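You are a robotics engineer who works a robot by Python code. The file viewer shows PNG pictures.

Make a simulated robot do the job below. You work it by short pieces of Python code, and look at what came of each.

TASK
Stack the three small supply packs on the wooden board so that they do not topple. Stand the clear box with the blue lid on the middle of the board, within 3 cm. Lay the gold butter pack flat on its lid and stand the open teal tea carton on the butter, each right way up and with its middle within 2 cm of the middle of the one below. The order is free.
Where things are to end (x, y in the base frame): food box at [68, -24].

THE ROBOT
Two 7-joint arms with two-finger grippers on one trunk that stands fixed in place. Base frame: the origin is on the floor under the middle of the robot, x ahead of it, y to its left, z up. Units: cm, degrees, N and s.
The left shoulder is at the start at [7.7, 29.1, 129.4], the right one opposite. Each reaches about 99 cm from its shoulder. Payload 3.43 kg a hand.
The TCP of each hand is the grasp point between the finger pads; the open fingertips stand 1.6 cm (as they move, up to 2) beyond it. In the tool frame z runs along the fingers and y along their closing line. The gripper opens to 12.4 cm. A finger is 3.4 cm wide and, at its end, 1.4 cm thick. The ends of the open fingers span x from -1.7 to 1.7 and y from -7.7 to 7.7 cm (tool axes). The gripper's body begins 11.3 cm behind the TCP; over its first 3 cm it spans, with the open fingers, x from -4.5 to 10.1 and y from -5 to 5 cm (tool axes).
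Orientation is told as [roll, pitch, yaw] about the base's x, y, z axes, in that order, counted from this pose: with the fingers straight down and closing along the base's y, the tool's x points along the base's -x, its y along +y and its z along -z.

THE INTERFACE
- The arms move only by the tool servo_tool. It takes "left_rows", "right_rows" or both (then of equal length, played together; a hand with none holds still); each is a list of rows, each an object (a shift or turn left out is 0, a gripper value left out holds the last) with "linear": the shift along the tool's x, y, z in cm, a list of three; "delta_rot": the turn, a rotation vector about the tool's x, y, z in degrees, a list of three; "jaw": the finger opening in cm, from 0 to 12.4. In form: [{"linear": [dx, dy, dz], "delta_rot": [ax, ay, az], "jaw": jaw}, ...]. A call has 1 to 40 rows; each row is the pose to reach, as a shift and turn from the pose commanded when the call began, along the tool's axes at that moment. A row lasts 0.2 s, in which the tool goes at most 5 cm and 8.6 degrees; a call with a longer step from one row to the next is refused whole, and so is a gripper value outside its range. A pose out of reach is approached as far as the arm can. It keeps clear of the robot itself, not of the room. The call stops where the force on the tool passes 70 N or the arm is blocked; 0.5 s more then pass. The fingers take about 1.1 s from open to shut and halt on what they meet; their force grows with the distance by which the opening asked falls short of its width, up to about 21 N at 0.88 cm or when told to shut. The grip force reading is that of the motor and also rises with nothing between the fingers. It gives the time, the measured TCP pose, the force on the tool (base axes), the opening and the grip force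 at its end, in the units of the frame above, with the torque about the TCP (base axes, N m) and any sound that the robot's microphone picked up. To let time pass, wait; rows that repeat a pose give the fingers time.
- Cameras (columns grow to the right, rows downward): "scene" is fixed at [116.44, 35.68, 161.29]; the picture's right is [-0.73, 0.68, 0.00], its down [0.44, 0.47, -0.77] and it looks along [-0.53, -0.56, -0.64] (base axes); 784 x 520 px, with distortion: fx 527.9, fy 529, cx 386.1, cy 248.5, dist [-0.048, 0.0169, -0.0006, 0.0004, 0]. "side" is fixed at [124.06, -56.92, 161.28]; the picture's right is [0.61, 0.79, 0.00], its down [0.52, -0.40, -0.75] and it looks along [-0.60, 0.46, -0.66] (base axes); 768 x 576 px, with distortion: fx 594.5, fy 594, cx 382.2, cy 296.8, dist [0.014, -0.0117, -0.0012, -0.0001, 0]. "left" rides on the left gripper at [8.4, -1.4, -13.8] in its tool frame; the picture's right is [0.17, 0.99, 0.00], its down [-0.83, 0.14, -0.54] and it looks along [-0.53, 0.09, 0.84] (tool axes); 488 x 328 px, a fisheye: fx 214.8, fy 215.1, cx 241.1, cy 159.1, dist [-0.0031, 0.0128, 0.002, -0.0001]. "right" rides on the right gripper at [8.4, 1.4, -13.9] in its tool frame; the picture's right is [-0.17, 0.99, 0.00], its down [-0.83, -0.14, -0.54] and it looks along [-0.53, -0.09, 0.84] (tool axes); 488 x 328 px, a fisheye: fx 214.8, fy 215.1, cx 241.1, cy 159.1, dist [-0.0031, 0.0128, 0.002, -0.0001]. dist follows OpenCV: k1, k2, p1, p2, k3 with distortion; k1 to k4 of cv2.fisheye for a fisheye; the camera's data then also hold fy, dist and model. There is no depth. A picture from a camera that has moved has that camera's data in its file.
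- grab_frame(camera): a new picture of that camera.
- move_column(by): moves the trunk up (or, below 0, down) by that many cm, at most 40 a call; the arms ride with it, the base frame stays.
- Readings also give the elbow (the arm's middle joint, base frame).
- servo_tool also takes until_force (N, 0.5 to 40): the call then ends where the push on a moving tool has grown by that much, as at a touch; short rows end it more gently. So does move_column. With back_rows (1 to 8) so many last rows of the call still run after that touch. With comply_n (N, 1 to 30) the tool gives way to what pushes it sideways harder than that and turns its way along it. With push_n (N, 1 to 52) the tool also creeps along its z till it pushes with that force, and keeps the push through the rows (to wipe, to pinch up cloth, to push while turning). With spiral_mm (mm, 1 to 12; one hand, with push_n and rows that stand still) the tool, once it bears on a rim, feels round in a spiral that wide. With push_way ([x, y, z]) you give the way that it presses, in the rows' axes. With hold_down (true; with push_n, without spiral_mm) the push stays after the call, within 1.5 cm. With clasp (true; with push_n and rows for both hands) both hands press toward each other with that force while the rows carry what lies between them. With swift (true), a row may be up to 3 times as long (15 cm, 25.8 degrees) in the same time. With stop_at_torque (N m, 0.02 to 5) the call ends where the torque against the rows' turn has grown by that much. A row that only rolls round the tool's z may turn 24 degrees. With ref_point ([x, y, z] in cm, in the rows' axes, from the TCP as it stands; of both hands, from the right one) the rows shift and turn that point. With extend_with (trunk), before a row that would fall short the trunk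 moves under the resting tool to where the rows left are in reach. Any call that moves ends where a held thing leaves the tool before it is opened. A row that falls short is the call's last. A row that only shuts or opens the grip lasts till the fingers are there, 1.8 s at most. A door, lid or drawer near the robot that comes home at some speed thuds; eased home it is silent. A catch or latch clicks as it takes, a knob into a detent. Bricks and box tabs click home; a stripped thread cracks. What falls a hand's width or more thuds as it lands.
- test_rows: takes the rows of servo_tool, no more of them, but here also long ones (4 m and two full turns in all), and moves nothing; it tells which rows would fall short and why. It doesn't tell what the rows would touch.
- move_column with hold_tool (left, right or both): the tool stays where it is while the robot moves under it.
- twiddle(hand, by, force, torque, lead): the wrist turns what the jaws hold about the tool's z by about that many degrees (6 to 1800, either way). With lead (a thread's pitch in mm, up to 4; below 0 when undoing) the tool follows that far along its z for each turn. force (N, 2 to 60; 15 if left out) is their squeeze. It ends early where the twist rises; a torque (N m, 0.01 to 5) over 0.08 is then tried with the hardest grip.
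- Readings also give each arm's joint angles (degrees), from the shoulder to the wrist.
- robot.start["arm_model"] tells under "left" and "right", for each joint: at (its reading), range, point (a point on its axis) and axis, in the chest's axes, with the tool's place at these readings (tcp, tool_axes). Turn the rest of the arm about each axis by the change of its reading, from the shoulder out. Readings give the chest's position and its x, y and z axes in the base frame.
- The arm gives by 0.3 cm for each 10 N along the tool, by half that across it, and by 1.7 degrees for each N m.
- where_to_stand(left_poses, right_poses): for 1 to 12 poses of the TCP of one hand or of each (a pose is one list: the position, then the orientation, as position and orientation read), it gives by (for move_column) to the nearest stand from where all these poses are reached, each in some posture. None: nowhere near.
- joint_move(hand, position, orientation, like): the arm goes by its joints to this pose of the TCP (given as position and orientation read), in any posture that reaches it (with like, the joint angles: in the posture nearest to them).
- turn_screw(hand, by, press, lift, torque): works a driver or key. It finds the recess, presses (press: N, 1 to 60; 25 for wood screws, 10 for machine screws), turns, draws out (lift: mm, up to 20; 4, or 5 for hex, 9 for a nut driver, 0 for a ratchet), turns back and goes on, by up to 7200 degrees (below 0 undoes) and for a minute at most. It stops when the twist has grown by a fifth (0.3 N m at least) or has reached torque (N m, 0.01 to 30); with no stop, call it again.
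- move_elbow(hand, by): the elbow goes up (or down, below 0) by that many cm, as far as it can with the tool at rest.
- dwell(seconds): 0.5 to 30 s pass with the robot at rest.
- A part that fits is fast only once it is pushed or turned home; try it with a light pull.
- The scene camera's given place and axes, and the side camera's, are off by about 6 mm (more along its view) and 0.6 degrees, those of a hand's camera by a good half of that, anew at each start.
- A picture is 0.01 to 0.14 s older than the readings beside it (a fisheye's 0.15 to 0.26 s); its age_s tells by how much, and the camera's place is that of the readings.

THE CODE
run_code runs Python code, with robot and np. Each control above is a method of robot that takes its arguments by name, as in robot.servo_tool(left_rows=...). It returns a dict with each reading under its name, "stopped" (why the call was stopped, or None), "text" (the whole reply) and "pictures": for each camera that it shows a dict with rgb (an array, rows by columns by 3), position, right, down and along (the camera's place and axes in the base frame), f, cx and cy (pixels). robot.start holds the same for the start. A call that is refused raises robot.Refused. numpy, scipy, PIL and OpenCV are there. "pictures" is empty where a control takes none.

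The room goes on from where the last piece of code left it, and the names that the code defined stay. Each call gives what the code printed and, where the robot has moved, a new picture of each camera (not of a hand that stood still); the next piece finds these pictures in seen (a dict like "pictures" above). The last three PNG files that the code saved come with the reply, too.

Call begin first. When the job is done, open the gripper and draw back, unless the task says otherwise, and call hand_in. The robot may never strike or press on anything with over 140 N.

Request:
begin()

```text
The code runs in /workdir/runs/start0.
time: 0.0
left_position: [53.81, 11.69, 126.05]
left_orientation: [0.0, 0.1, 0.0]
left_contact_force: [0.3, -1.2, 0.1]
left_moment: [-0.01, 0.0, 0.01]
left_width: 12.39
left_grip_force: 0.0
left_joint angles: [163.4, 11.9, -110.2, 88.2, -83.6, 44.8, 160.6]
left_elbow: [35.28, 33.79, 156.01]
right_position: [55.35, -42.99, 127.08]
right_orientation: [0.0, -0.1, 0.0]
right_contact_force: [0.0, -0.7, -0.8]
right_moment: [0.01, 0.01, 0.0]
right_width: 12.38
right_grip_force: 0.1
right_joint angles: [-2.7, 146.7, 36.2, 85.9, -83.6, 46.8, 121.7]
right_elbow: [26.37, -48.8, 156.91]
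trunk travel left (down, up): [-45.0, 14.1]
chest position: [5.94, -0.07, 130.31]
chest axes: [[0.8867, 0.0, -0.4623], [0.0, 1.0, 0.0], [0.4623, 0.0, 0.8867]]
at 0 s; pictures: scene, right, left, side
```

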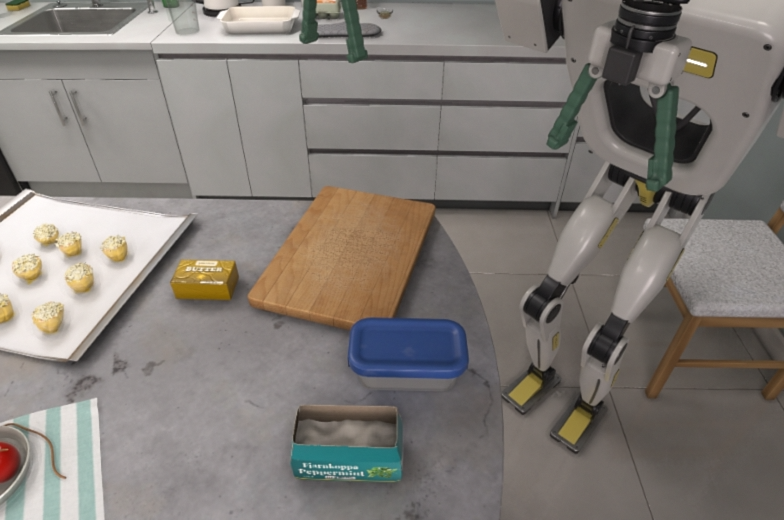

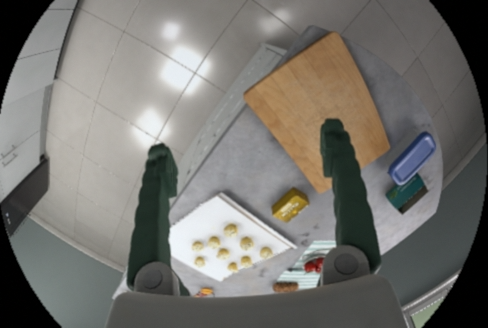

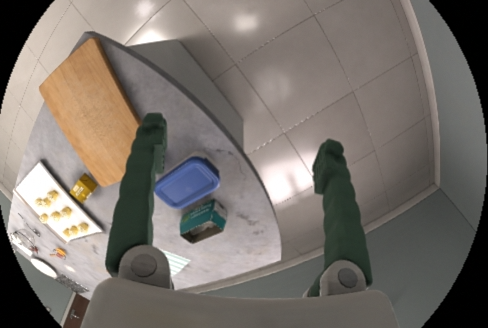

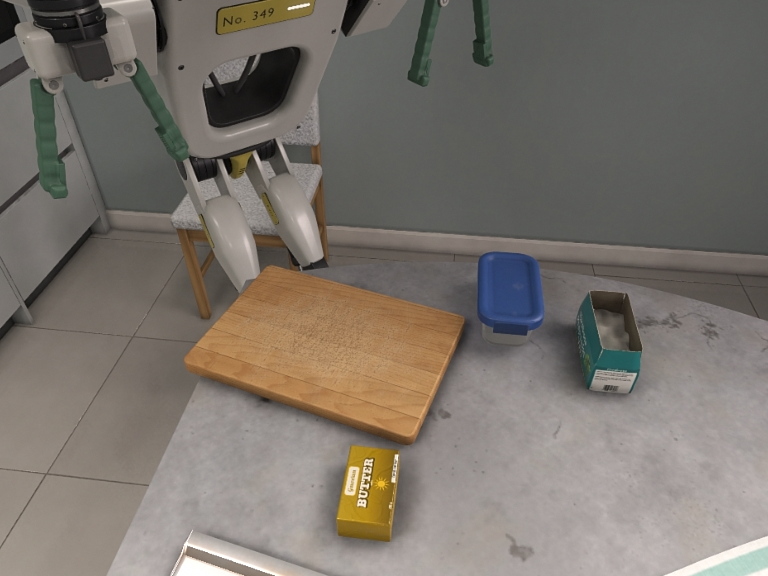

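```python
from PIL import Image
import cv2
print(robot.start.keys())
P=robot.start['pictures']
for k,v in P.items():
    print(k,{a:(b if a!='rgb' else b.shape) for a,b in v.items()})
def crop(p,box,s,name,grid=20):
    im=Image.fromarray(p['rgb']).crop(box).resize(((box[2]-box[0])*s,(box[3]-box[1])*s),Image.BICUBIC)
    a=np.array(im)
    if grid:
        for x in range((box[0]//grid+1)*grid,box[2],grid):
            X=int((x-box[0]+0.5)*s); cv2.line(a,(X,0),(X,8),(255,0,0),1); cv2.putText(a,str(x),(X-12,20),0,0.35,(255,0,0),1)
        for y in range((box[1]//grid+1)*grid,box[3],grid):
            Y=int((y-box[1]+0.5)*s); cv2.line(a,(0,Y),(8,Y),(255,0,0),1); cv2.putText(a,str(y),(10,Y+4),0,0.35,(255,0,0),1)
    Image.fromarray(a).save(name)
crop(P['scene'],(150,170,490,500),3,'a.png')
crop(P['side'],(170,230,670,560),2,'b.png')
print(robot.start['arm_model'])
```

```text
dict_keys(['stopped', 'text', 'time', 'left_position', 'left_orientation', 'left_contact_force', 'left_moment', 'left_width', 'left_grip_force', 'left_joint angles', 'left_elbow', 'right_position', 'right_orientation', 'right_contact_force', 'right_moment', 'right_width', 'right_grip_force', 'right_joint angles', 'right_elbow', 'trunk travel left (down, up)', 'chest position', 'chest axes', 'pictures', 'arm_model'])
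scene {'position': array([116.44,  35.68, 161.29]), 'right': array([-0.7289,  0.6846,  0.    ]), 'down': array([ 0.4392,  0.4677, -0.7671]), 'along': array([-0.5251, -0.5592, -0.6416]), 'f': 527.9, 'cx': 386.1, 'cy': 248.5, 'fy': 529.0, 'dist': array([-0.048 ,  0.0169, -0.0006,  0.0004,  0.    ]), 'model': 'radial', 'age_s': 0.013, 'rgb': (520, 784, 3)}
right {'position': array([ 47.04, -41.59, 141.08]), 'right': array([0.1655, 0.9862, 0.0023]), 'down': array([ 0.8293, -0.1404,  0.5409]), 'along': array([ 0.5338, -0.0875, -0.8411]), 'f': 214.8, 'cx': 241.1, 'cy': 159.1, 'fy': 215.1, 'dist': array([-0.0031,  0.0128,  0.002 , -0.0001]), 'model': 'fisheye', 'age_s': 0.166, 'rgb': (328, 488, 3)}
left {'position': array([ 45.4 ,  10.29, 139.76]), 'right': array([-0.167 ,  0.986 , -0.0019]), 'down': array([0.831 , 0.1417, 0.5379]), 'along': array([ 0.5306,  0.0883, -0.843 ]), 'f': 214.8, 'cx': 241.1, 'cy': 159.1, 'fy': 215.1, 'dist': array([-0.0031,  0.0128,  0.002 , -0.0001]), 'model': 'fisheye', 'age_s': 0.194, 'rgb': (328, 488, 3)}
side {'position': array([124.06, -56.92, 161.28]), 'right': array([0.6118, 0.791 , 0.    ]), 'down': array([ 0.5192, -0.4015, -0.7545]), 'along': array([-0.5968,  0.4616, -0.6563]), 'f': 594.5, 'cx': 382.2, 'cy': 296.8, 'fy': 594.0, 'dist': array([ 0.014 , -0.0117, -0.0012, -0.0001,  0.    ]), 'model': 'radial', 'age_s': 0.046, 'rgb': (576, 768, 3)}
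{'left': {'at': [163.38, 11.95, -110.17, 88.18, -83.65, 44.81, 160.57], 'range': [[-66.0, 170.0], [-23.0, 147.0], [-147.0, 147.0], [2.0, 144.0], [-84.0, 84.0], [-115.0, 115.0], [-172.0, 172.0]], 'point': [[2.0, 21.6, 0.0], [2.0, 29.1, 0.0], [5.23, 31.49, 10.82], [14.01, 34.12, 36.36], [25.71, 9.82, 42.58], [33.08, 11.7, 40.0], [35.62, 11.7, 35.12]], 'axis': [[0.0, -1.0, 0.0], [-0.9582, 0.0, 0.286], [-0.2798, -0.207, -0.9375], [0.8791, 0.3373, -0.3369], [-0.2674, -0.236, -0.9342], [-0.295, 0.943, -0.1538], [-0.4623, 0.0001, 0.8867]], 'slides': [False, False, False, False, False, False, False], 'tcp': [44.4, 11.7, 18.27], 'tool_axes': [[-0.8867, 0.0, -0.4623], [0.0, 1.0, 0.0], [0.4623, -0.0001, -0.8867]]}, 'right': {'at': [-2.69, 146.68, 36.24, 85.91, -83.65, 46.79, 121.68], 'range': [[-66.0, 170.0], [-23.0, 147.0], [-147.0, 147.0], [2.0, 144.0], [-84.0, 84.0], [-115.0, 115.0], [-172.0, 172.0]], 'point': [[2.0, -21.61, 0.0], [2.0, -29.1, 0.0], [2.45, -35.44, 9.64], [6.14, -48.65, 33.04], [28.67, -38.05, 45.14], [33.94, -43.03, 41.69], [36.5, -43.02, 36.82]], 'axis': [[0.0, -1.0, 0.0], [-0.9989, 0.0, 0.0469], [0.0392, -0.5493, 0.8347], [-0.5697, 0.674, 0.4703], [-0.0195, -0.5832, 0.8121], [0.7536, 0.5253, 0.3952], [0.464, 0.0008, -0.8858]], 'slides': [False, False, False, False, False, False, False], 'tcp': [45.31, -43.01, 19.99], 'tool_axes': [[-0.8858, -0.0001, -0.464], [-0.0004, 1.0, 0.0007], [0.464, 0.0008, -0.8858]]}}
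at 0 s; pictures: a.png, b.png
```

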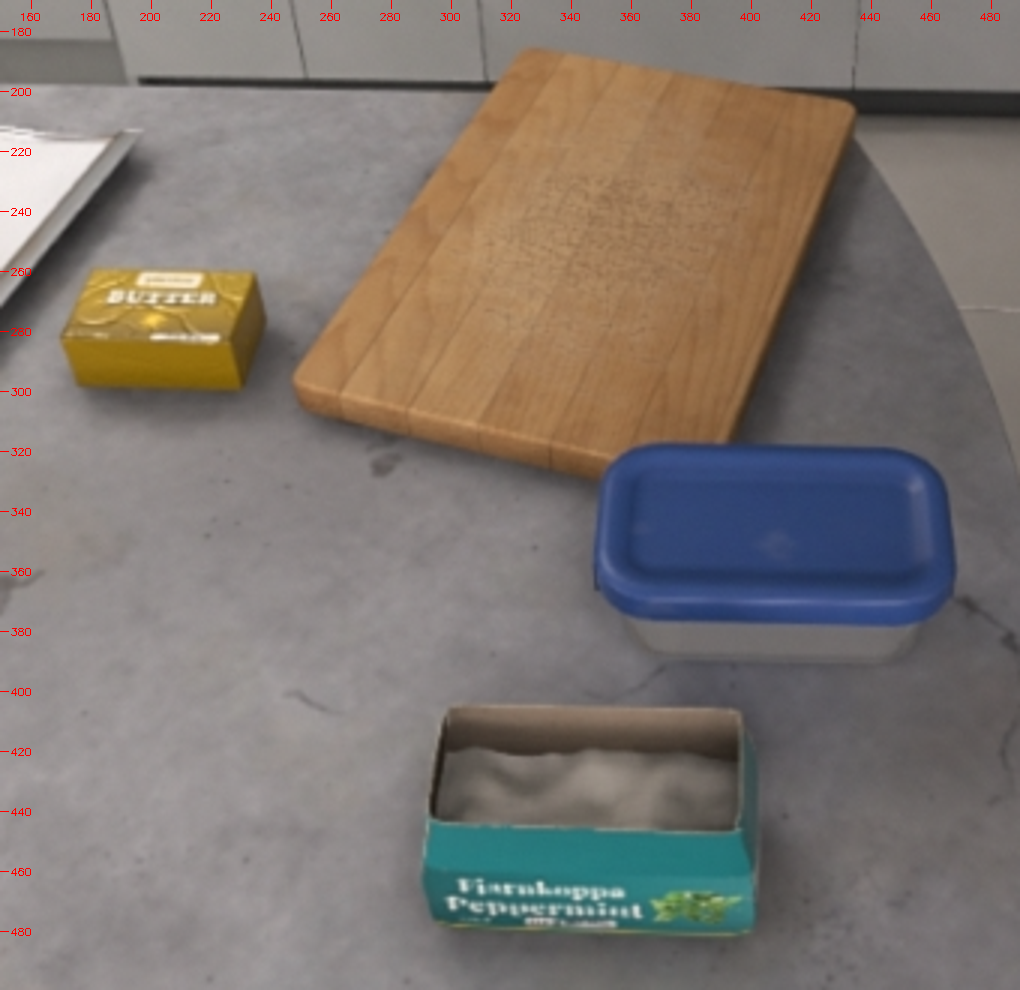

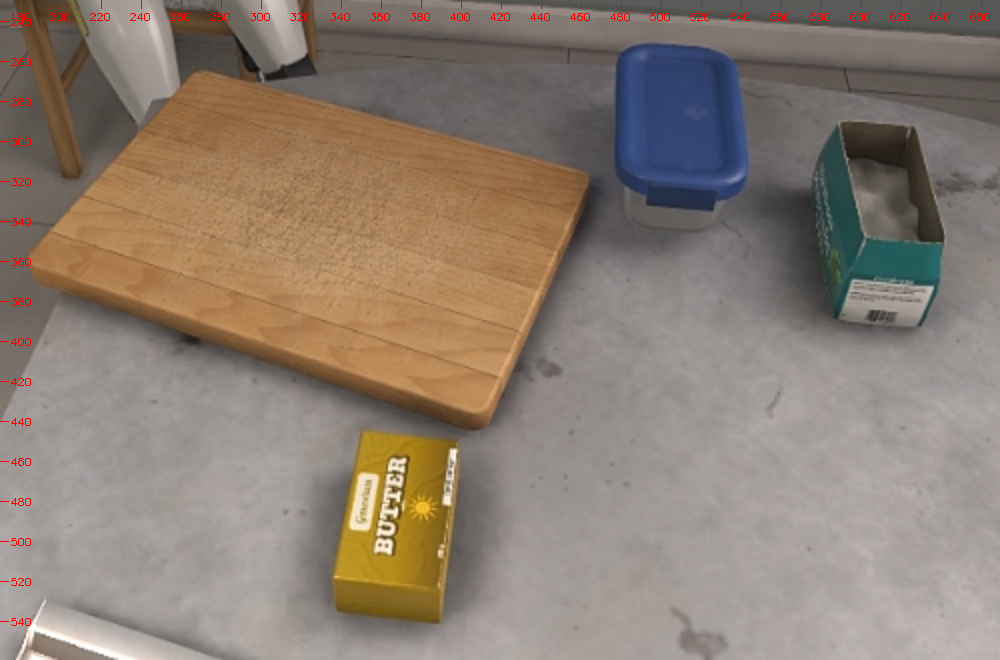

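```python
def ray(p,u,v):
    K=np.array([[p['f'],0,p['cx']],[0,p['fy'],p['cy']],[0,0,1]])
    pt=np.array([[[u,v]]],float)
    if p['model']=='fisheye':
        xd=(u-p['cx'])/p['f']; yd=(v-p['cy'])/p['fy']; td=np.hypot(xd,yd); t=td; k=p['dist']
        for i in range(20):
            t=td/(1+k[0]*t**2+k[1]*t**4+k[2]*t**6+k[3]*t**8)
        c=np.array([np.sin(t)*xd/max(td,1e-9),np.sin(t)*yd/max(td,1e-9),np.cos(t)])
    else:
        x,y=cv2.undistortPoints(pt,K,np.array(p['dist'],float))[0,0]; c=np.array([x,y,1.])
    d=c[0]*p['right']+c[1]*p['down']+c[2]*p['along']
    return np.array(p['position'],float),d/np.linalg.norm(d)
def proj(p,X):
    X=np.atleast_2d(np.array(X,float))-p['position']
    c=np.stack([X@p['right'],X@p['down'],X@p['along']],1)
    k=p['dist']
    if p['model']=='fisheye':
        r=np.hypot(c[:,0],c[:,1]); t=np.arctan2(r,c[:,2]); td=t*(1+k[0]*t**2+k[1]*t**4+k[2]*t**6+k[3]*t**8)
        x=c[:,0]/r*td; y=c[:,1]/r*td
    else:
        a=c[:,0]/c[:,2]; b=c[:,1]/c[:,2]; r2=a*a+b*b; f=1+k[0]*r2+k[1]*r2**2+k[4]*r2**3
        x=a*f+2*k[2]*a*b+k[3]*(r2+2*a*a); y=b*f+k[2]*(r2+2*b*b)+2*k[3]*a*b
    return np.stack([x*p['f']+p['cx'],y*p['fy']+p['cy']],1)
def tri(*rs):
    A=np.zeros((3,3));b=np.zeros(3)
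    for o,d in rs:
        M=np.eye(3)-np.outer(d,d);A+=M;b+=M@o
    X=np.linalg.solve(A,b)
    return X.round(2),[round(float(np.linalg.norm(np.cross(X-o,d))),2) for o,d in rs]
def onz(p,u,v,z):
    o,d=ray(p,u,v); return o+d*(z-o[2])/d[2]
A=lambda x,y:(150+(x+.5)/3-.5,170+(y+.5)/3-.5)
B=lambda x,y:(170+(x+.5)/2-.5,230+(y+.5)/2-.5)
sc,sd=P['scene'],P['side']
prs={'board1':((525,45),(25,262)),'board2':((860,102),(197,68)),'board3':((290,378),(488,412)),
'but1':((92,268),(334,577)),'but2':((255,271),(361,432)),'but3':((232,342),(459,440)),'but4':((62,338),(442,587)),'but4b':((77,386),(440,622)),
'tea1':((447,707),(863,237)),'tea2':((741,710),(838,122)),'tea3':((741,830),(915,126)),'tea4':((430,820),(943,242)),'tea4b':((433,928),(921,327)),
'lidc':((775,542),(698,112))}
for k,(a,b) in prs.items(): print(k,tri(ray(sc,*A(*a)),ray(sd,*B(*b))))
```

```text
board1 (array([ 60.14, -43.88,  98.36]), [0.18, 0.18])
board2 (array([ 47.44, -22.69,  98.11]), [0.15, 0.15])
board3 (array([ 90.68, -26.07,  98.56]), [0.02, 0.02])
but1 (array([ 94.9 , -40.53, 100.2 ]), [0.15, 0.15])
but2 (array([ 87.92, -33.84,  99.98]), [0.06, 0.06])
but3 (array([ 92.01, -29.46,  99.94]), [0.07, 0.07])
but4 (array([ 98.92, -36.19, 100.11]), [0.14, 0.14])
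but4b (array([ 98.98, -36.29,  96.31]), [0.19, 0.19])
tea1 (array([ 98.2 ,   0.31, 103.7 ]), [0.19, 0.19])
tea2 (array([ 89.43,   8.86, 103.61]), [0.01, 0.01])
tea3 (array([ 93.28,  12.84, 103.74]), [0.01, 0.01])
tea4 (array([101.77,   4.09, 103.74]), [0.21, 0.21])
tea4b (array([102.66,   3.99,  95.89]), [0.23, 0.23])
lidc (array([ 81.3 ,   2.79, 102.33]), [0.0, 0.0])
at 0 s; pictures: none, as the robot has not moved
```

```python
for n,b in {'b1':(25,262),'b2':(197,68),'b3':(488,412),'b4':(593,173)}.items(): print(n,onz(sd,*B(*b),98.3).round(1))
def ortho(p,z,x0,x1,y0,y1,s=16,name=None):
    xs=np.arange(x1,x0,-1/s); ys=np.arange(y1,y0,-1/s)
    X,Y=np.meshgrid(xs,ys,indexing='ij')
    uv=proj(p,np.stack([X.ravel(),Y.ravel(),np.full(X.size,z)],1)).astype(np.float32)
    a=cv2.remap(np.ascontiguousarray(p['rgb']),uv[:,0].reshape(X.shape),uv[:,1].reshape(X.shape),cv2.INTER_CUBIC)
    st=5 if (x1-x0)>25 else 2
    for x in range(int(np.ceil(x0/st))*st,int(x1)+1,st):
        r=int(round((x1-x)*s)); cv2.line(a,(0,r),(10,r),(255,0,0),1); cv2.putText(a,str(x),(12,r+4),0,0.4,(255,0,0),1)
        for y in range(int(np.ceil(y0/st))*st,int(y1)+1,st):
            cv2.circle(a,(int(round((y1-y)*s)),r),1,(255,0,0),-1)
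    for y in range(int(np.ceil(y0/st))*st,int(y1)+1,st):
        c=int(round((y1-y)*s)); cv2.line(a,(c,0),(c,10),(255,0,0),1); cv2.putText(a,str(y),(c-10,22),0,0.4,(255,0,0),1)
    if name: Image.fromarray(a).save(name)
    return a
Image.fromarray(np.hstack([ortho(sc,102.4,68,108,-10,20,18),ortho(sd,102.4,68,108,-10,20,18)])).save('a.png')
Image.fromarray(np.hstack([ortho(sc,98.3,42,105,-50,2,10),ortho(sd,98.3,42,105,-50,2,10)])).save('b.png')
```

```text
b1 [ 60.3 -43.9  98.3]
b2 [ 47.9 -22.8  98.3]
b3 [ 90.6 -25.9  98.3]
b4 [78.4 -5.1 98.3]
at 0 s; pictures: a.png, b.png
```

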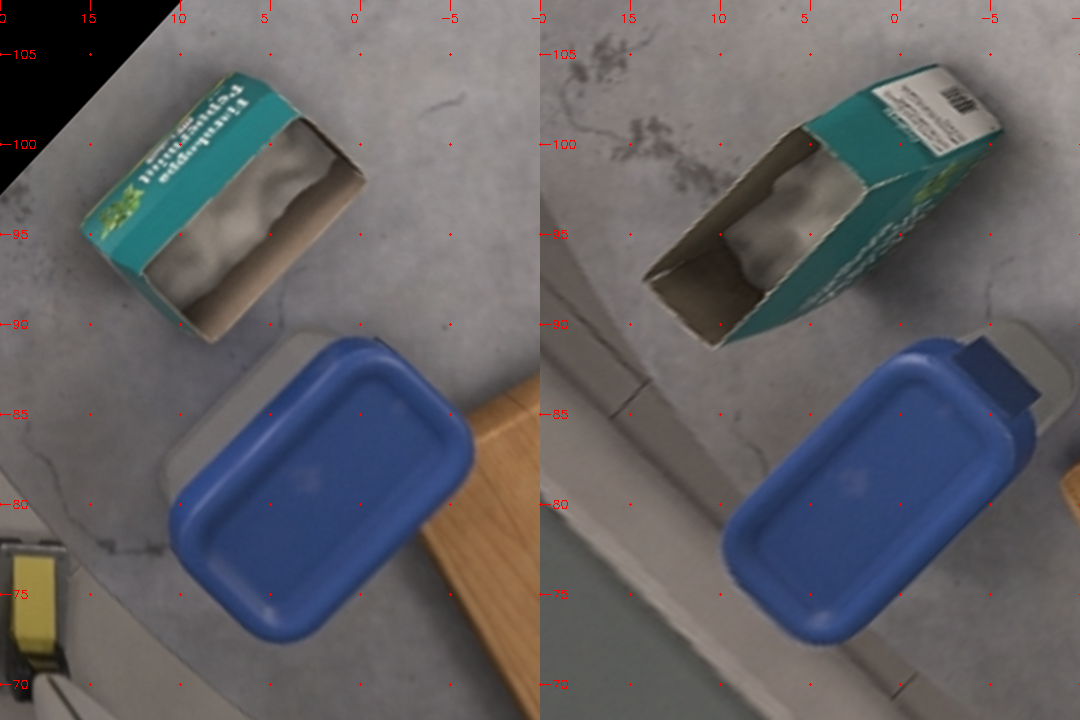

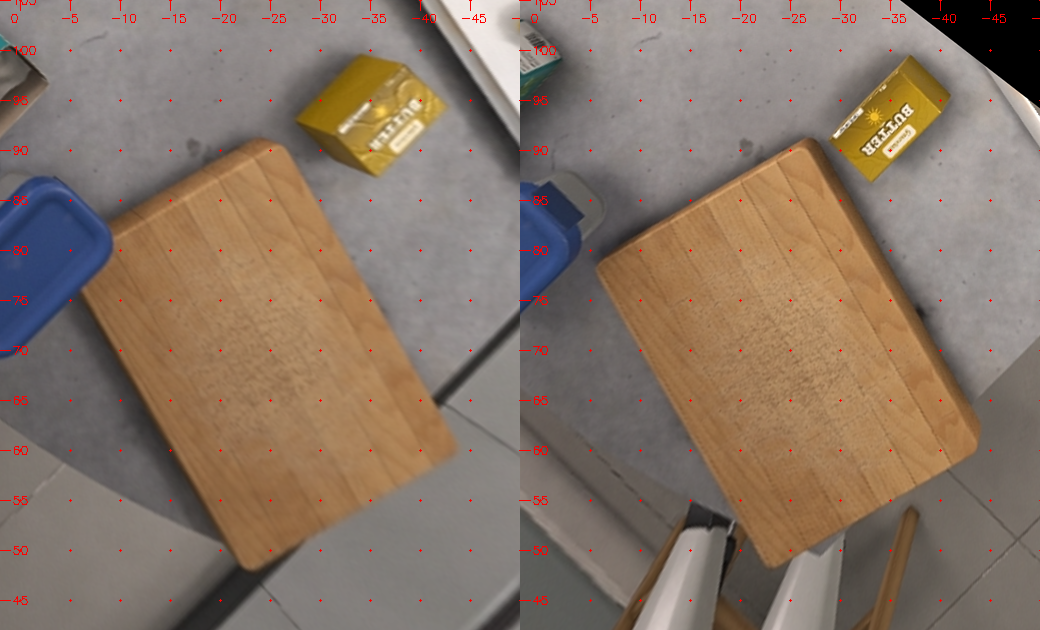

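```python
from scipy.spatial.transform import Rotation as Rot
R0=np.diag([-1.,1,-1])
def RM(o): return Rot.from_euler('xyz',o,degrees=True).as_matrix()@R0
def EU(R): return Rot.from_matrix(R@R0.T).as_euler('xyz',degrees=True)
tests={'box':[80.7,2.1,100,0,0,-45],'boxup':[80.7,2.1,115,0,0,-45],'board':[68.5,-24,102,0,0,-45],'boardup':[68.5,-24,125,0,0,-45],'but':[93.4,-35,98,0,0,-45],'butup':[93.4,-35,112,0,0,-45],'tea':[95.7,6.5,99,0,0,-45],'teaup':[95.7,6.5,116,0,0,-45]}
for k,p in tests.items():
    for h in ('left','right'):
        try:
            r=robot.where_to_stand(**{h+'_poses':[p]}); print(k,h,r['text'])
        except Exception as e: print(k,h,'ERR',e)
```

```text
box left by: None
box right by: None
boxup left by: None
boxup right by: None
board left by: None
board right by: -10.0
boardup left by: None
boardup right by: 0.0
but left by: None
but right by: None
butup left by: None
butup right by: None
tea left by: None
tea right by: None
teaup left by: None
teaup right by: None
at 0 s; pictures: scene, side
```

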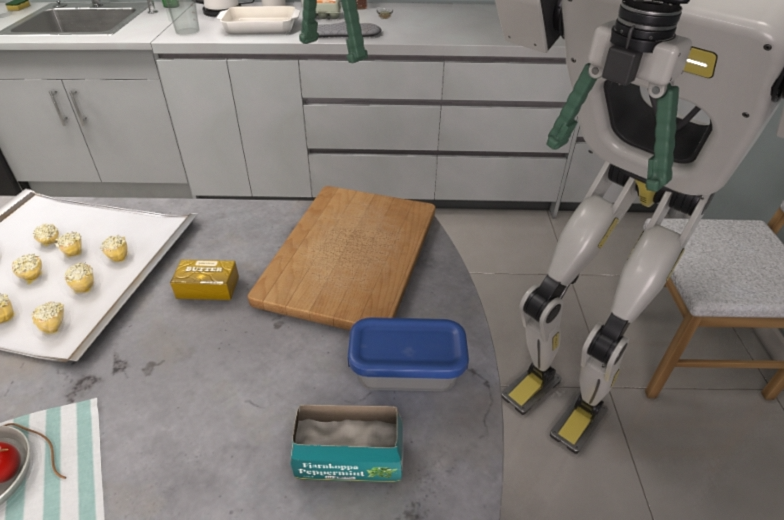

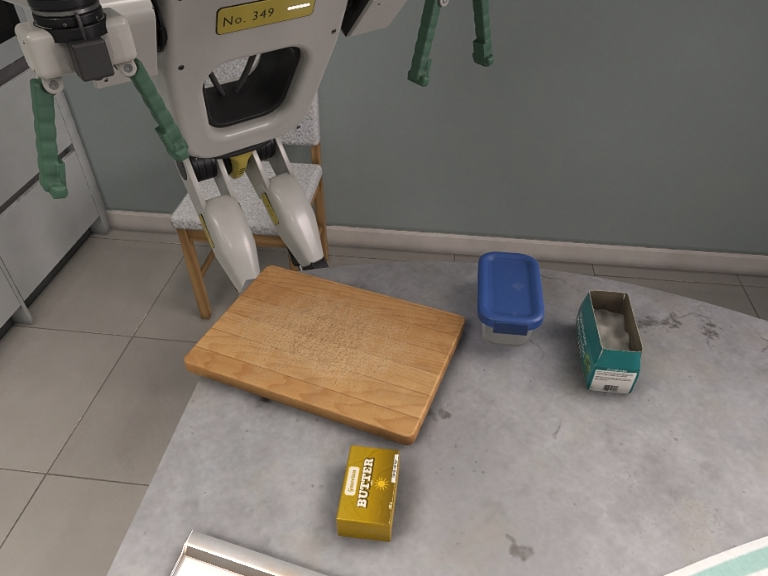

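```python
import time
t0=time.time()
def wts(h,poses):
    try:
        r=robot.where_to_stand(**{h+'_poses':poses}); return r.get('by')
    except Exception as e: return 'ERR'+str(e)
for k,p in {'box':[80.7,2.1,100],'board':[68.5,-24,102],'but':[93.4,-35,98],'tea':[95.7,6.5,99]}.items():
    for h in ('left','right'):
        print(k,h,[(pi,wts(h,[p+[0,pi,-45]])) for pi in (-15,-30,-40,-50,-60,-70,-80)])
print('but45',[(pi,wts('right',[[93.4,-35,98,0,pi,45]])) for pi in (-15,-30,-40,-50,-60,-70,-80)])
print(time.time()-t0)
```

```text
box left [(-15, None), (-30, -20.0), (-40, -20.0), (-50, -10.0), (-60, -10.0), (-70, -10.0), (-80, -10.0)]
box right [(-15, None), (-30, None), (-40, None), (-50, None), (-60, None), (-70, None), (-80, None)]
board left [(-15, None), (-30, None), (-40, 0.0), (-50, -10.0), (-60, -10.0), (-70, -10.0), (-80, -10.0)]
board right [(-15, 0.0), (-30, 0.0), (-40, -10.0), (-50, 10.0), (-60, 10.0), (-70, 10.0), (-80, 10.0)]
but left [(-15, None), (-30, None), (-40, None), (-50, None), (-60, None), (-70, None), (-80, None)]
but right [(-15, None), (-30, None), (-40, -30.0), (-50, -30.0), (-60, -30.0), (-70, -40.0), (-80, -40.0)]
tea left [(-15, None), (-30, None), (-40, None), (-50, -30.0), (-60, -30.0), (-70, -40.0), (-80, -40.0)]
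tea right [(-15, None), (-30, None), (-40, None), (-50, None), (-60, None), (-70, None), (-80, None)]
but45 [(-15, None), (-30, None), (-40, None), (-50, -30.0), (-60, -30.0), (-70, -40.0), (-80, -40.0)]
10.706693410873413
at 0 s; pictures: scene, side
```

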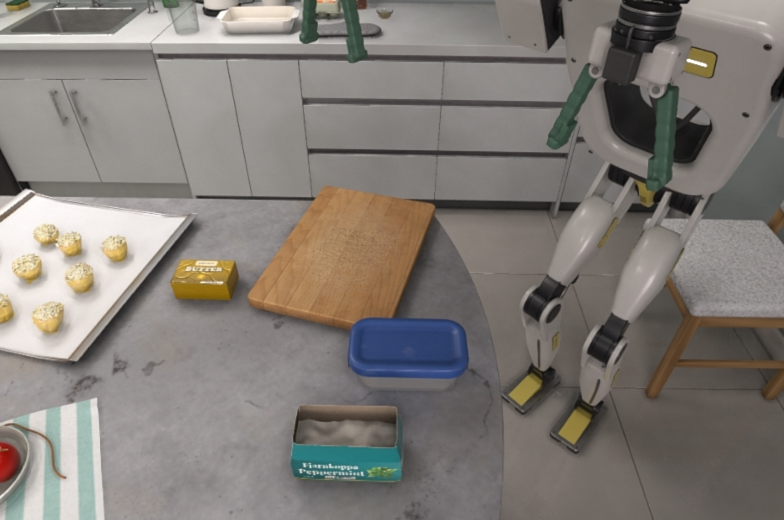

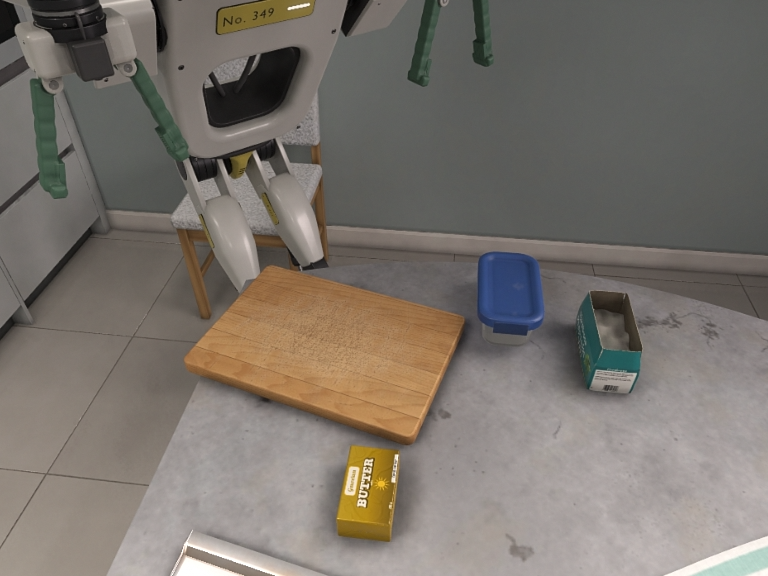

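```python
AM=robot.start['arm_model']
def fk(h,q,st):
    m=AM[h]; R=np.eye(3); t=np.zeros(3); pts=[]
    for i in range(7):
        p=np.array(m['point'][i]); a=np.array(m['axis'][i]); a=a/np.linalg.norm(a)
        pts.append(R@p+t)
        Ri=Rot.from_rotvec(a*np.radians(q[i]-m['at'][i])).as_matrix()
        t=t+R@(p-Ri@p); R=R@Ri
    pts.append(R@np.array(m['tcp'])+t)
    C=np.array(st['chest axes']).T; c=np.array(st['chest position'])
    return np.array([C@p+c for p in pts]), C@R@np.array(m['tool_axes']).T
st=robot.start
for h in ('left','right'):
    p,R=fk(h,st[h+'_joint angles'],st); print(p.round(1),EU(R).round(1))
for k,h,p in [('box','left',[80.7,2.1,100]),('board','left',[68.5,-24,102]),('boardtop','left',[68.5,-24,113]),('board','right',[68.5,-24,108]),('but','right',[93.4,-35,99]),('tea','left',[95.7,6.5,99])]:
    print(k,h,[(pi,wts(h,[p+[0,pi,135]])) for pi in (30,35,40,45,50,55,60)])
```

```text
[[  7.7  21.5 129.4]
 [  7.7  29.  129.4]
 [ 15.6  31.4 137.5]
 [ 35.2  34.  156.1]
 [ 48.4   9.7 156.2]
 [ 53.8  11.6 150.5]
 [ 53.7  11.6 145. ]
 [ 53.8  11.6 126. ]] [ 0. -0. -0.]
[[  7.7 -21.7 129.4]
 [  7.7 -29.2 129.4]
 [ 12.6 -35.5 137.7]
 [ 26.7 -48.7 156.8]
 [ 52.2 -38.1 157.1]
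 [ 55.3 -43.1 151.6]
 [ 55.3 -43.1 146.1]
 [ 55.4 -43.1 127.1]] [ 0.  -0.1 -0. ]
box left [(30, -20.0), (35, -20.0), (40, -20.0), (45, -20.0), (50, -10.0), (55, -10.0), (60, -10.0)]
board left [(30, None), (35, None), (40, -10.0), (45, -20.0), (50, -20.0), (55, -10.0), (60, -10.0)]
boardtop left [(30, None), (35, None), (40, 10.0), (45, 0.0), (50, 0.0), (55, -10.0), (60, 0.0)]
board right [(30, 0.0), (35, 0.0), (40, 0.0), (45, 0.0), (50, 0.0), (55, 10.0), (60, 10.0)]
but right [(30, None), (35, None), (40, None), (45, -30.0), (50, -30.0), (55, -30.0), (60, -30.0)]
tea left [(30, None), (35, None), (40, None), (45, None), (50, -30.0), (55, -30.0), (60, -30.0)]
at 0 s; pictures: scene, side
```

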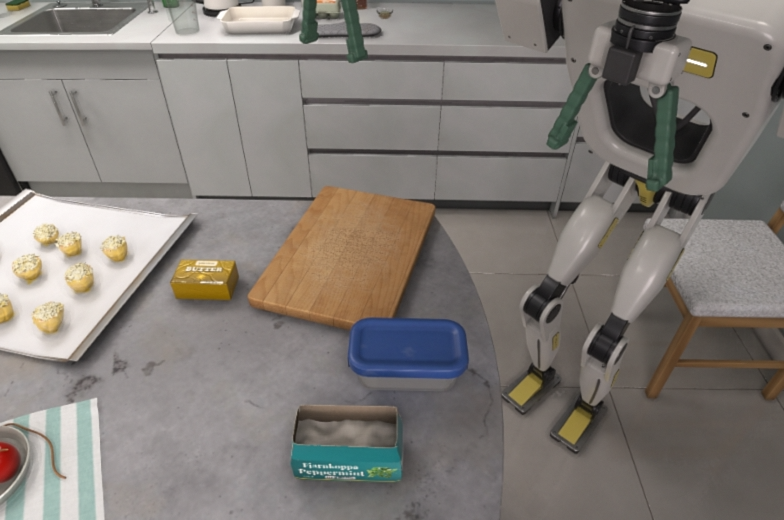

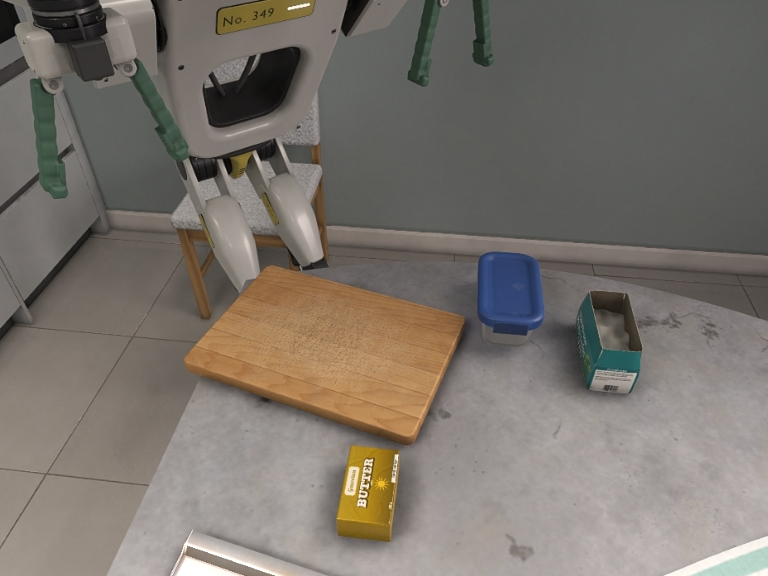

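```python
ST=dict(robot.start)
def upd(r,show=True):
    global ST
    for k,v in r.items():
        if k not in('pictures',): ST[k]=v
    if show:
        print('t',r.get('time'),'stopped',r.get('stopped'))
        for h in ('left','right'):
            if h+'_position' in r:
                print(' ',h,r[h+'_position'],r[h+'_orientation'],'F',r[h+'_contact_force'],'M',r[h+'_moment'],'w',r[h+'_width'],'g',r[h+'_grip_force'],'\n     q',r[h+'_joint angles'],'elb',r[h+'_elbow'])
        print('  chest',r.get('chest position'),r.get('trunk travel left (down, up)'))
        extra=[l for l in r['text'].split('\n') if not l.startswith(('left_','right_','time','chest','trunk travel'))]
        if extra: print('  ',extra)
    return r
def pose(h): return np.array(ST[h+'_position'],float),RM(ST[h+'_orientation'])
def mkrows(h,way,step=2.5,astep=5.0,jaw=None,ease=True):
    # way: list of (pos, orientation or None)
    p0,Rb=pose(h); rows=[]; pc,Rc=p0,Rb
    for p,o in way:
        p=np.array(p,float); R=Rc if o is None else (RM(o) if np.ndim(o)==1 else o)
        rv=Rot.from_matrix(Rc.T@R).as_rotvec()
        n=max(1,int(np.ceil(max(np.linalg.norm(p-pc)/step,np.degrees(np.linalg.norm(rv))/astep))))
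        if ease and n>=3:
            w=np.array([.35,.7]+[1]*(n-1)+[.7,.35]); ss=np.cumsum(w)/w.sum()
        else: ss=np.arange(1,n+1)/n
        for s in ss:
            pi=pc+(p-pc)*s; Ri=Rc@Rot.from_rotvec(rv*s).as_matrix()
            row={'linear':[float(x) for x in Rb.T@(pi-p0)],'delta_rot':[float(x) for x in np.degrees(Rot.from_matrix(Rb.T@Ri).as_rotvec())]}
            if jaw is not None: row['jaw']=jaw
            rows.append(row)
        pc,Rc=p,R
    return rows
def test(h,way,**k):
    rows=mkrows(h,way,**k); r=robot.test_rows(**{h+'_rows':rows}); print(len(rows),'rows:',r['text']); return r
def go(h,way,step=2.5,astep=5.0,jaw=None,ease=True,show=True,**k):
    rows=mkrows(h,way,step,astep,jaw,ease)
    return upd(robot.servo_tool(**{h+'_rows':rows},**k),show)
lr=[{'delta_rot':[0,0,15*i]} for i in range(1,10)]
rr=[{'delta_rot':[0,0,-15*i]} for i in range(1,13)]
lr=[{'delta_rot':[0,0,15*i]} for i in range(1,13)]
print(robot.test_rows(left_rows=lr,right_rows=rr)['text'])
```

```text
every row is in reach
at 0 s; pictures: scene, side
```

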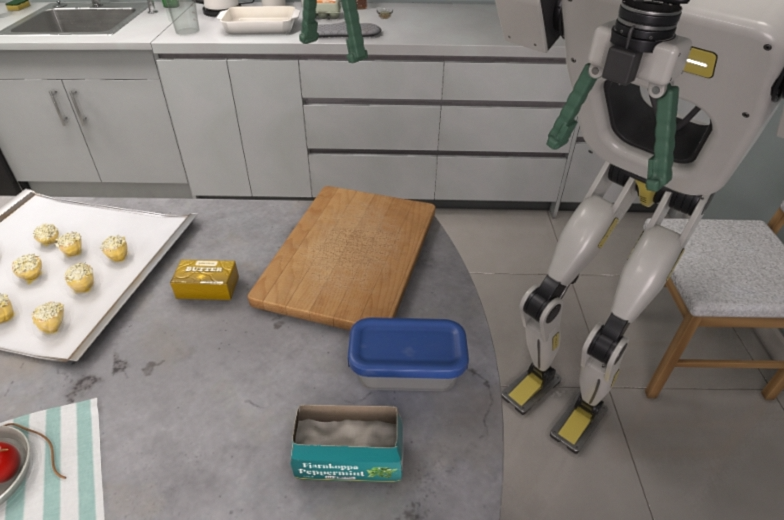

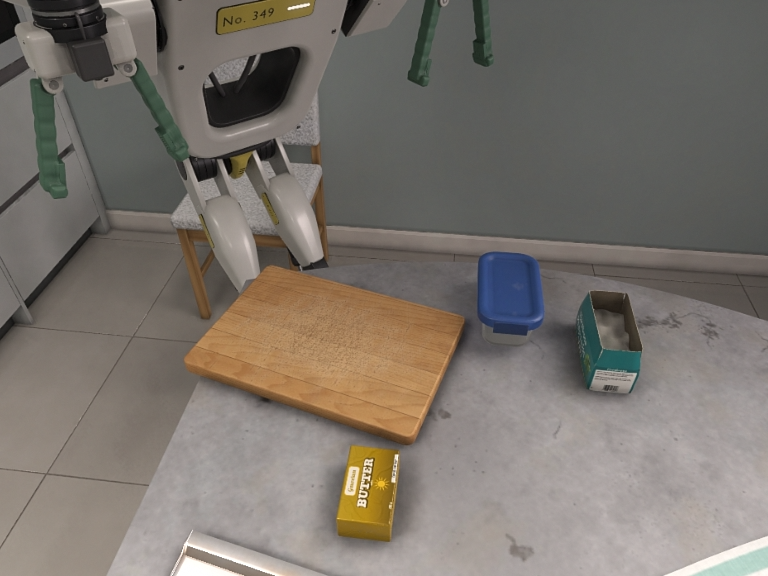

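```python
upd(robot.servo_tool(left_rows=lr,right_rows=rr))
test('left',[([70,14,124],[0,45,135])])
test('right',[([72,-40,124],[0,45,170])])
```

```text
t 2.9 stopped None
  left [53.83, 11.67, 126.08] [0.0, -0.2, 179.6] F [0.9, -0.1, -0.3] M [-0.03, -0.02, -0.01] w 12.39 g 0.0 
     q [169.7, 9.8, -120.6, 90.8, -71.0, 51.0, -15.1] elb [32.35, 32.91, 158.89]
  right [55.41, -43.04, 127.05] [-0.1, 0.2, -180.1] F [1.4, 0.3, -0.8] M [0.05, 0.02, 0.01] w 12.38 g 0.0 
     q [-2.4, 146.7, 35.6, 86.3, -82.9, 47.0, -57.9] elb [26.63, -48.55, 157.02]
  chest [5.95, -0.07, 130.35] [-45.0, 14.1]
   ["left joints allow a turn about the tool's z of: [150.0, -190.0]", "right joints allow a turn about the tool's z of: [230.0, -110.0]"]
16 rows: every row is in reach
13 rows: every row is in reach
at 3 s; pictures: scene, right, left, side
```

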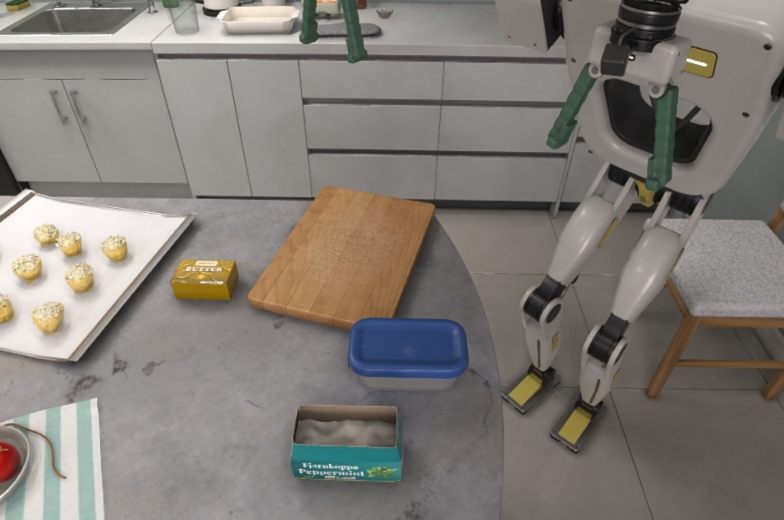

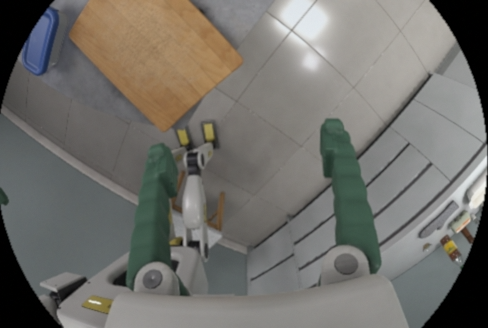

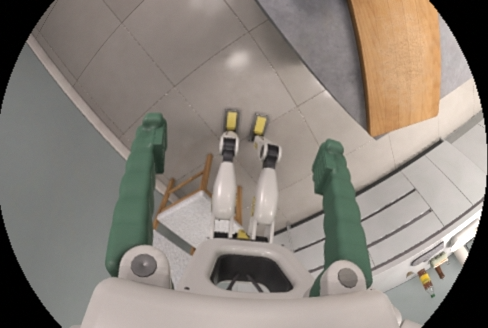

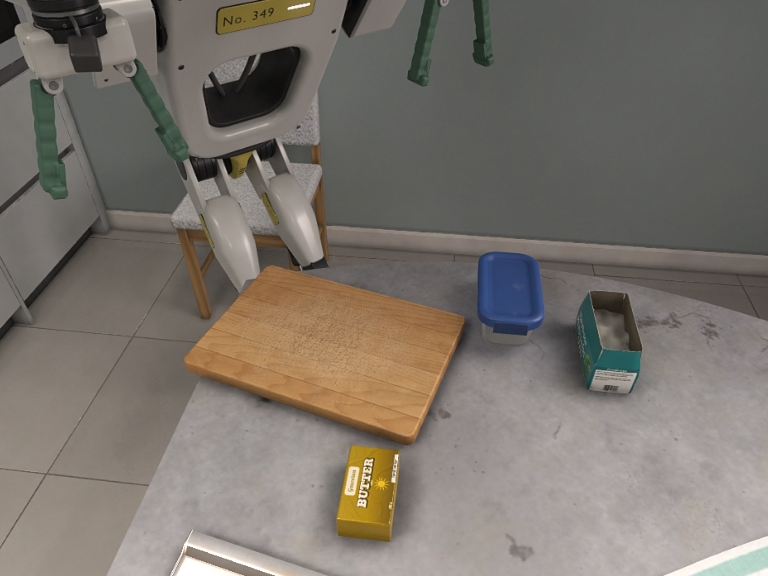

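```python
go('left',[([70,14,124],[0,45,135])],show=False)
go('right',[([72,-40,124],[0,45,170])])
```

```text
t 9.6 stopped None
  left [70.0, 14.24, 124.01] [-0.2, 44.9, 135.4] F [-0.1, -0.2, -0.5] M [0.0, 0.03, -0.02] w 12.39 g 0.0 
     q [147.7, 39.8, -104.0, 100.0, -48.1, 8.0, -64.9] elb [35.42, 51.41, 144.55]
  right [72.11, -39.93, 124.14] [0.0, 45.0, 170.0] F [-0.5, -0.3, 0.1] M [-0.01, -0.03, 0.01] w 12.38 g 0.0 
     q [-9.3, 138.8, 42.5, 104.0, -53.8, -6.6, -23.5] elb [27.97, -52.74, 152.26]
  chest [5.92, -0.06, 130.38] [-45.0, 14.1]
   ["right joints allow a turn about the tool's z of: [200.0, -150.0]"]
at 10 s; pictures: scene, right, left, side
```

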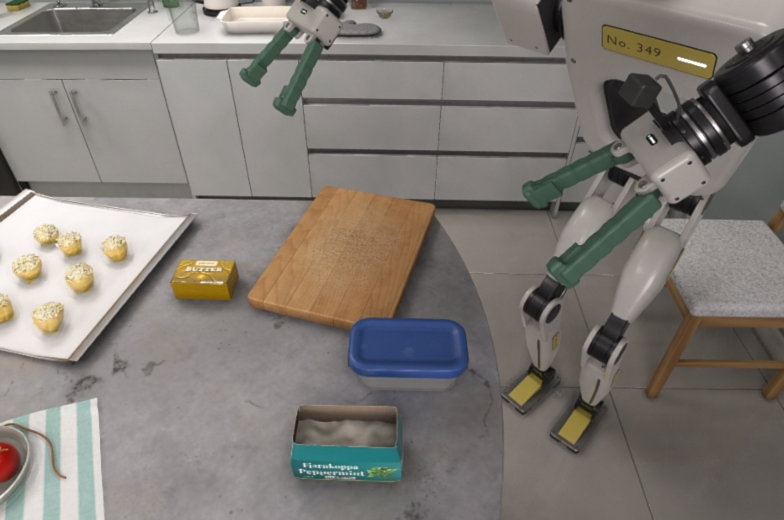

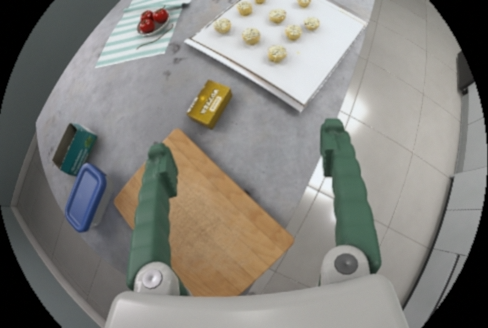

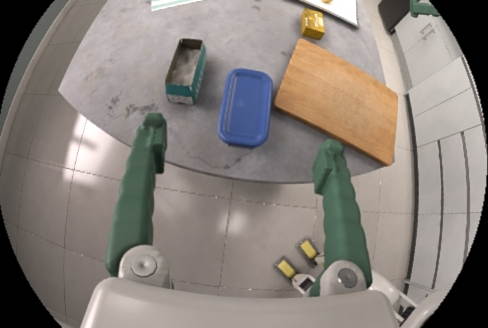

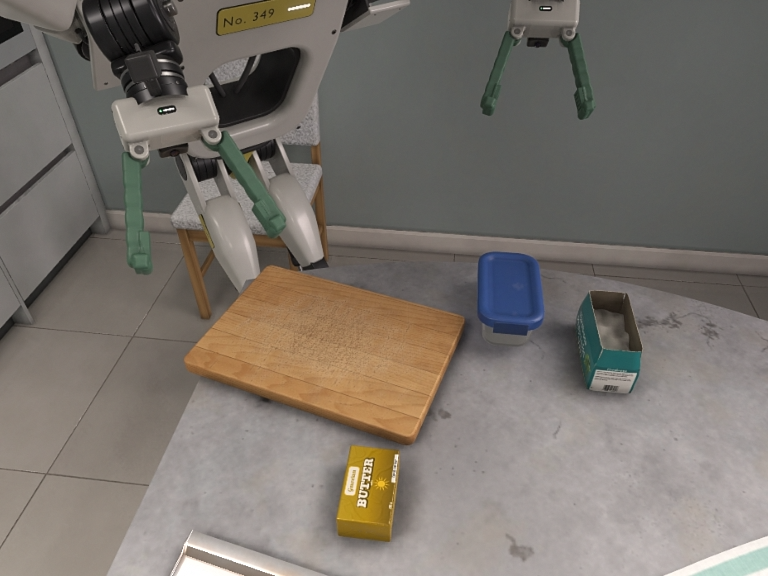

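```python
S1=dict(seen)
Image.fromarray(np.hstack([ortho(S1['left'],102.4,68,108,-10,20,18),ortho(S1['right'],102.4,68,108,-10,20,18)])).save('a.png')
Image.fromarray(np.hstack([ortho(S1['left'],98.3,42,105,-50,2,10),ortho(S1['right'],98.3,42,105,-50,2,10)])).save('b.png')
from scipy.optimize import least_squares
def ik(h,p,o,q0,st=None,wq=0.002,elbz=None):
    st=st or ST; R=RM(o); rg=np.array(AM[h]['range'])
    def f(q):
        P_,R_=fk(h,q,st)
        e=[P_[-1]-p,np.degrees(Rot.from_matrix(R_.T@R).as_rotvec())*0.5,wq*(q-np.array(q0))]
        if elbz is not None: e.append([0.1*(P_[3][2]-elbz)])
        return np.concatenate(e)
    s=least_squares(f,np.clip(q0,rg[:,0]+1,rg[:,1]-1),bounds=(rg[:,0],rg[:,1]))
    return s.x.round(1),round(float(np.linalg.norm(s.fun[:6])),2),fk(h,s.x,st)[0][3].round(1)
for q0 in ([150,40,-110,100,-50,0,-20],[120,40,-80,100,-50,0,-20],[100,40,-60,100,0,0,-60]):
    print(ik('right',[72,-40,124],[0,45,170],q0))
```

```text
(array([ 160.2,   46.9, -119.7,  102.4,  -65.5,  -11.9,  -28.1]), 0.0, array([ 29.6, -55.3, 147.4]))
(array([141.4,  50.4, -90.4, 100. , -81.3, -20.5, -33.5]), 0.0, array([ 32.4, -56.7, 140.3]))
(array([137.9,  50.3, -85.1,  99.5, -84. , -22.1, -34.3]), 0.0, array([ 33. , -56.7, 139.1]))
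at 10 s; pictures: a.png, b.png
```

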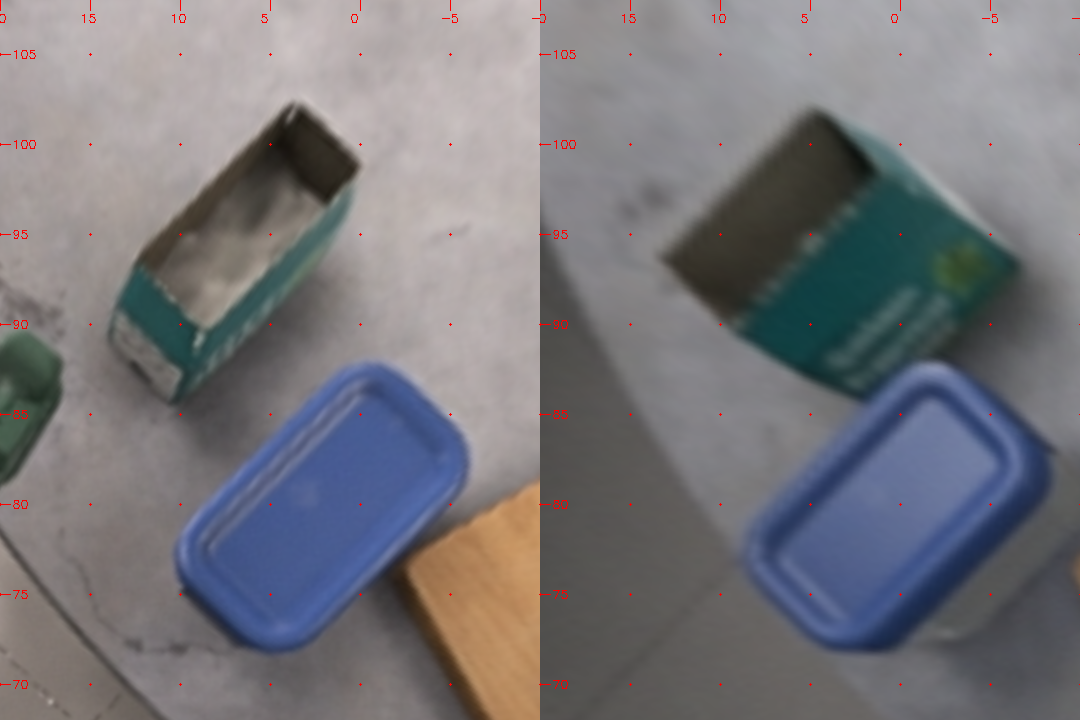

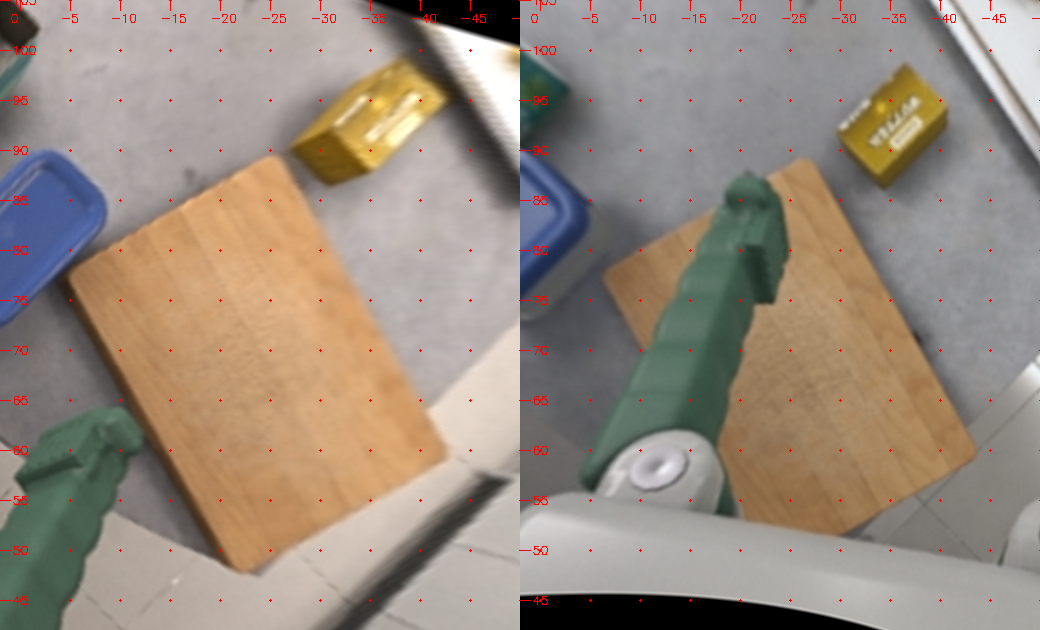

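```python
qt,e,el=ik('right',[68,-46,128],[0,45,170],[140,45,-100,100,-60,0,-20]); print(qt,e,el)
q0=np.array(ST['right_joint angles'])
for s in np.linspace(0,1,9):
    P_,R_=fk('right',q0+(qt-q0)*s,ST); print(round(s,2),P_[3].round(0),P_[5].round(0),P_[-1].round(0))
```

```text
[ 156.8   58.  -103.1  103.5  -78.4  -11.8  -37.3] 0.0 [ 26.  -60.2 143.4]
0.0 [ 28. -53. 152.] [ 55. -37. 142.] [ 72. -40. 124.]
0.12 [ 17. -58. 153.] [ 49. -50. 146.] [ 66. -58. 131.]
0.25 [  9. -63. 148.] [ 42. -61. 146.] [ 58. -70. 130.]
0.38 [  6. -66. 141.] [ 38. -66. 141.] [ 53. -74. 124.]
0.5 [  7. -67. 134.] [ 38. -66. 135.] [ 54. -72. 117.]
0.62 [ 12. -68. 130.] [ 43. -63. 132.] [ 59. -64. 114.]
0.75 [ 18. -66. 130.] [ 48. -56. 134.] [ 64. -55. 115.]
0.88 [ 24. -64. 135.] [ 51. -49. 139.] [ 67. -48. 120.]
1.0 [ 26. -60. 143.] [ 51. -43. 145.] [ 68. -46. 128.]
at 10 s; pictures: none, as the robot has not moved
```

```python
try:
    upd(robot.joint_move(hand='right',position=[68,-46,128],orientation=[0,45,170],like=[float(x) for x in qt]))
except robot.Refused as e: print('refused',e)
```

```text
t 18.8 stopped None
  left [69.97, 14.27, 124.01] [-0.2, 44.9, 135.4] F [-0.3, 0.1, -0.4] M [0.02, 0.0, 0.01] w 12.39 g 0.1 
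     q [147.3, 39.9, -103.3, 100.0, -48.5, 7.8, -65.2] elb [35.46, 51.24, 144.23]
  right [68.0, -45.89, 127.97] [-0.4, 45.1, 169.8] F [0.2, 0.0, 0.6] M [0.0, 0.01, -0.01] w 12.38 g 0.1 
     q [156.0, 58.3, -101.8, 103.5, -79.0, -12.0, -37.4] elb [26.16, -60.52, 143.05]
  chest [5.9, -0.07, 130.39] [-45.0, 14.1]
at 19 s; pictures: scene, right, side
```

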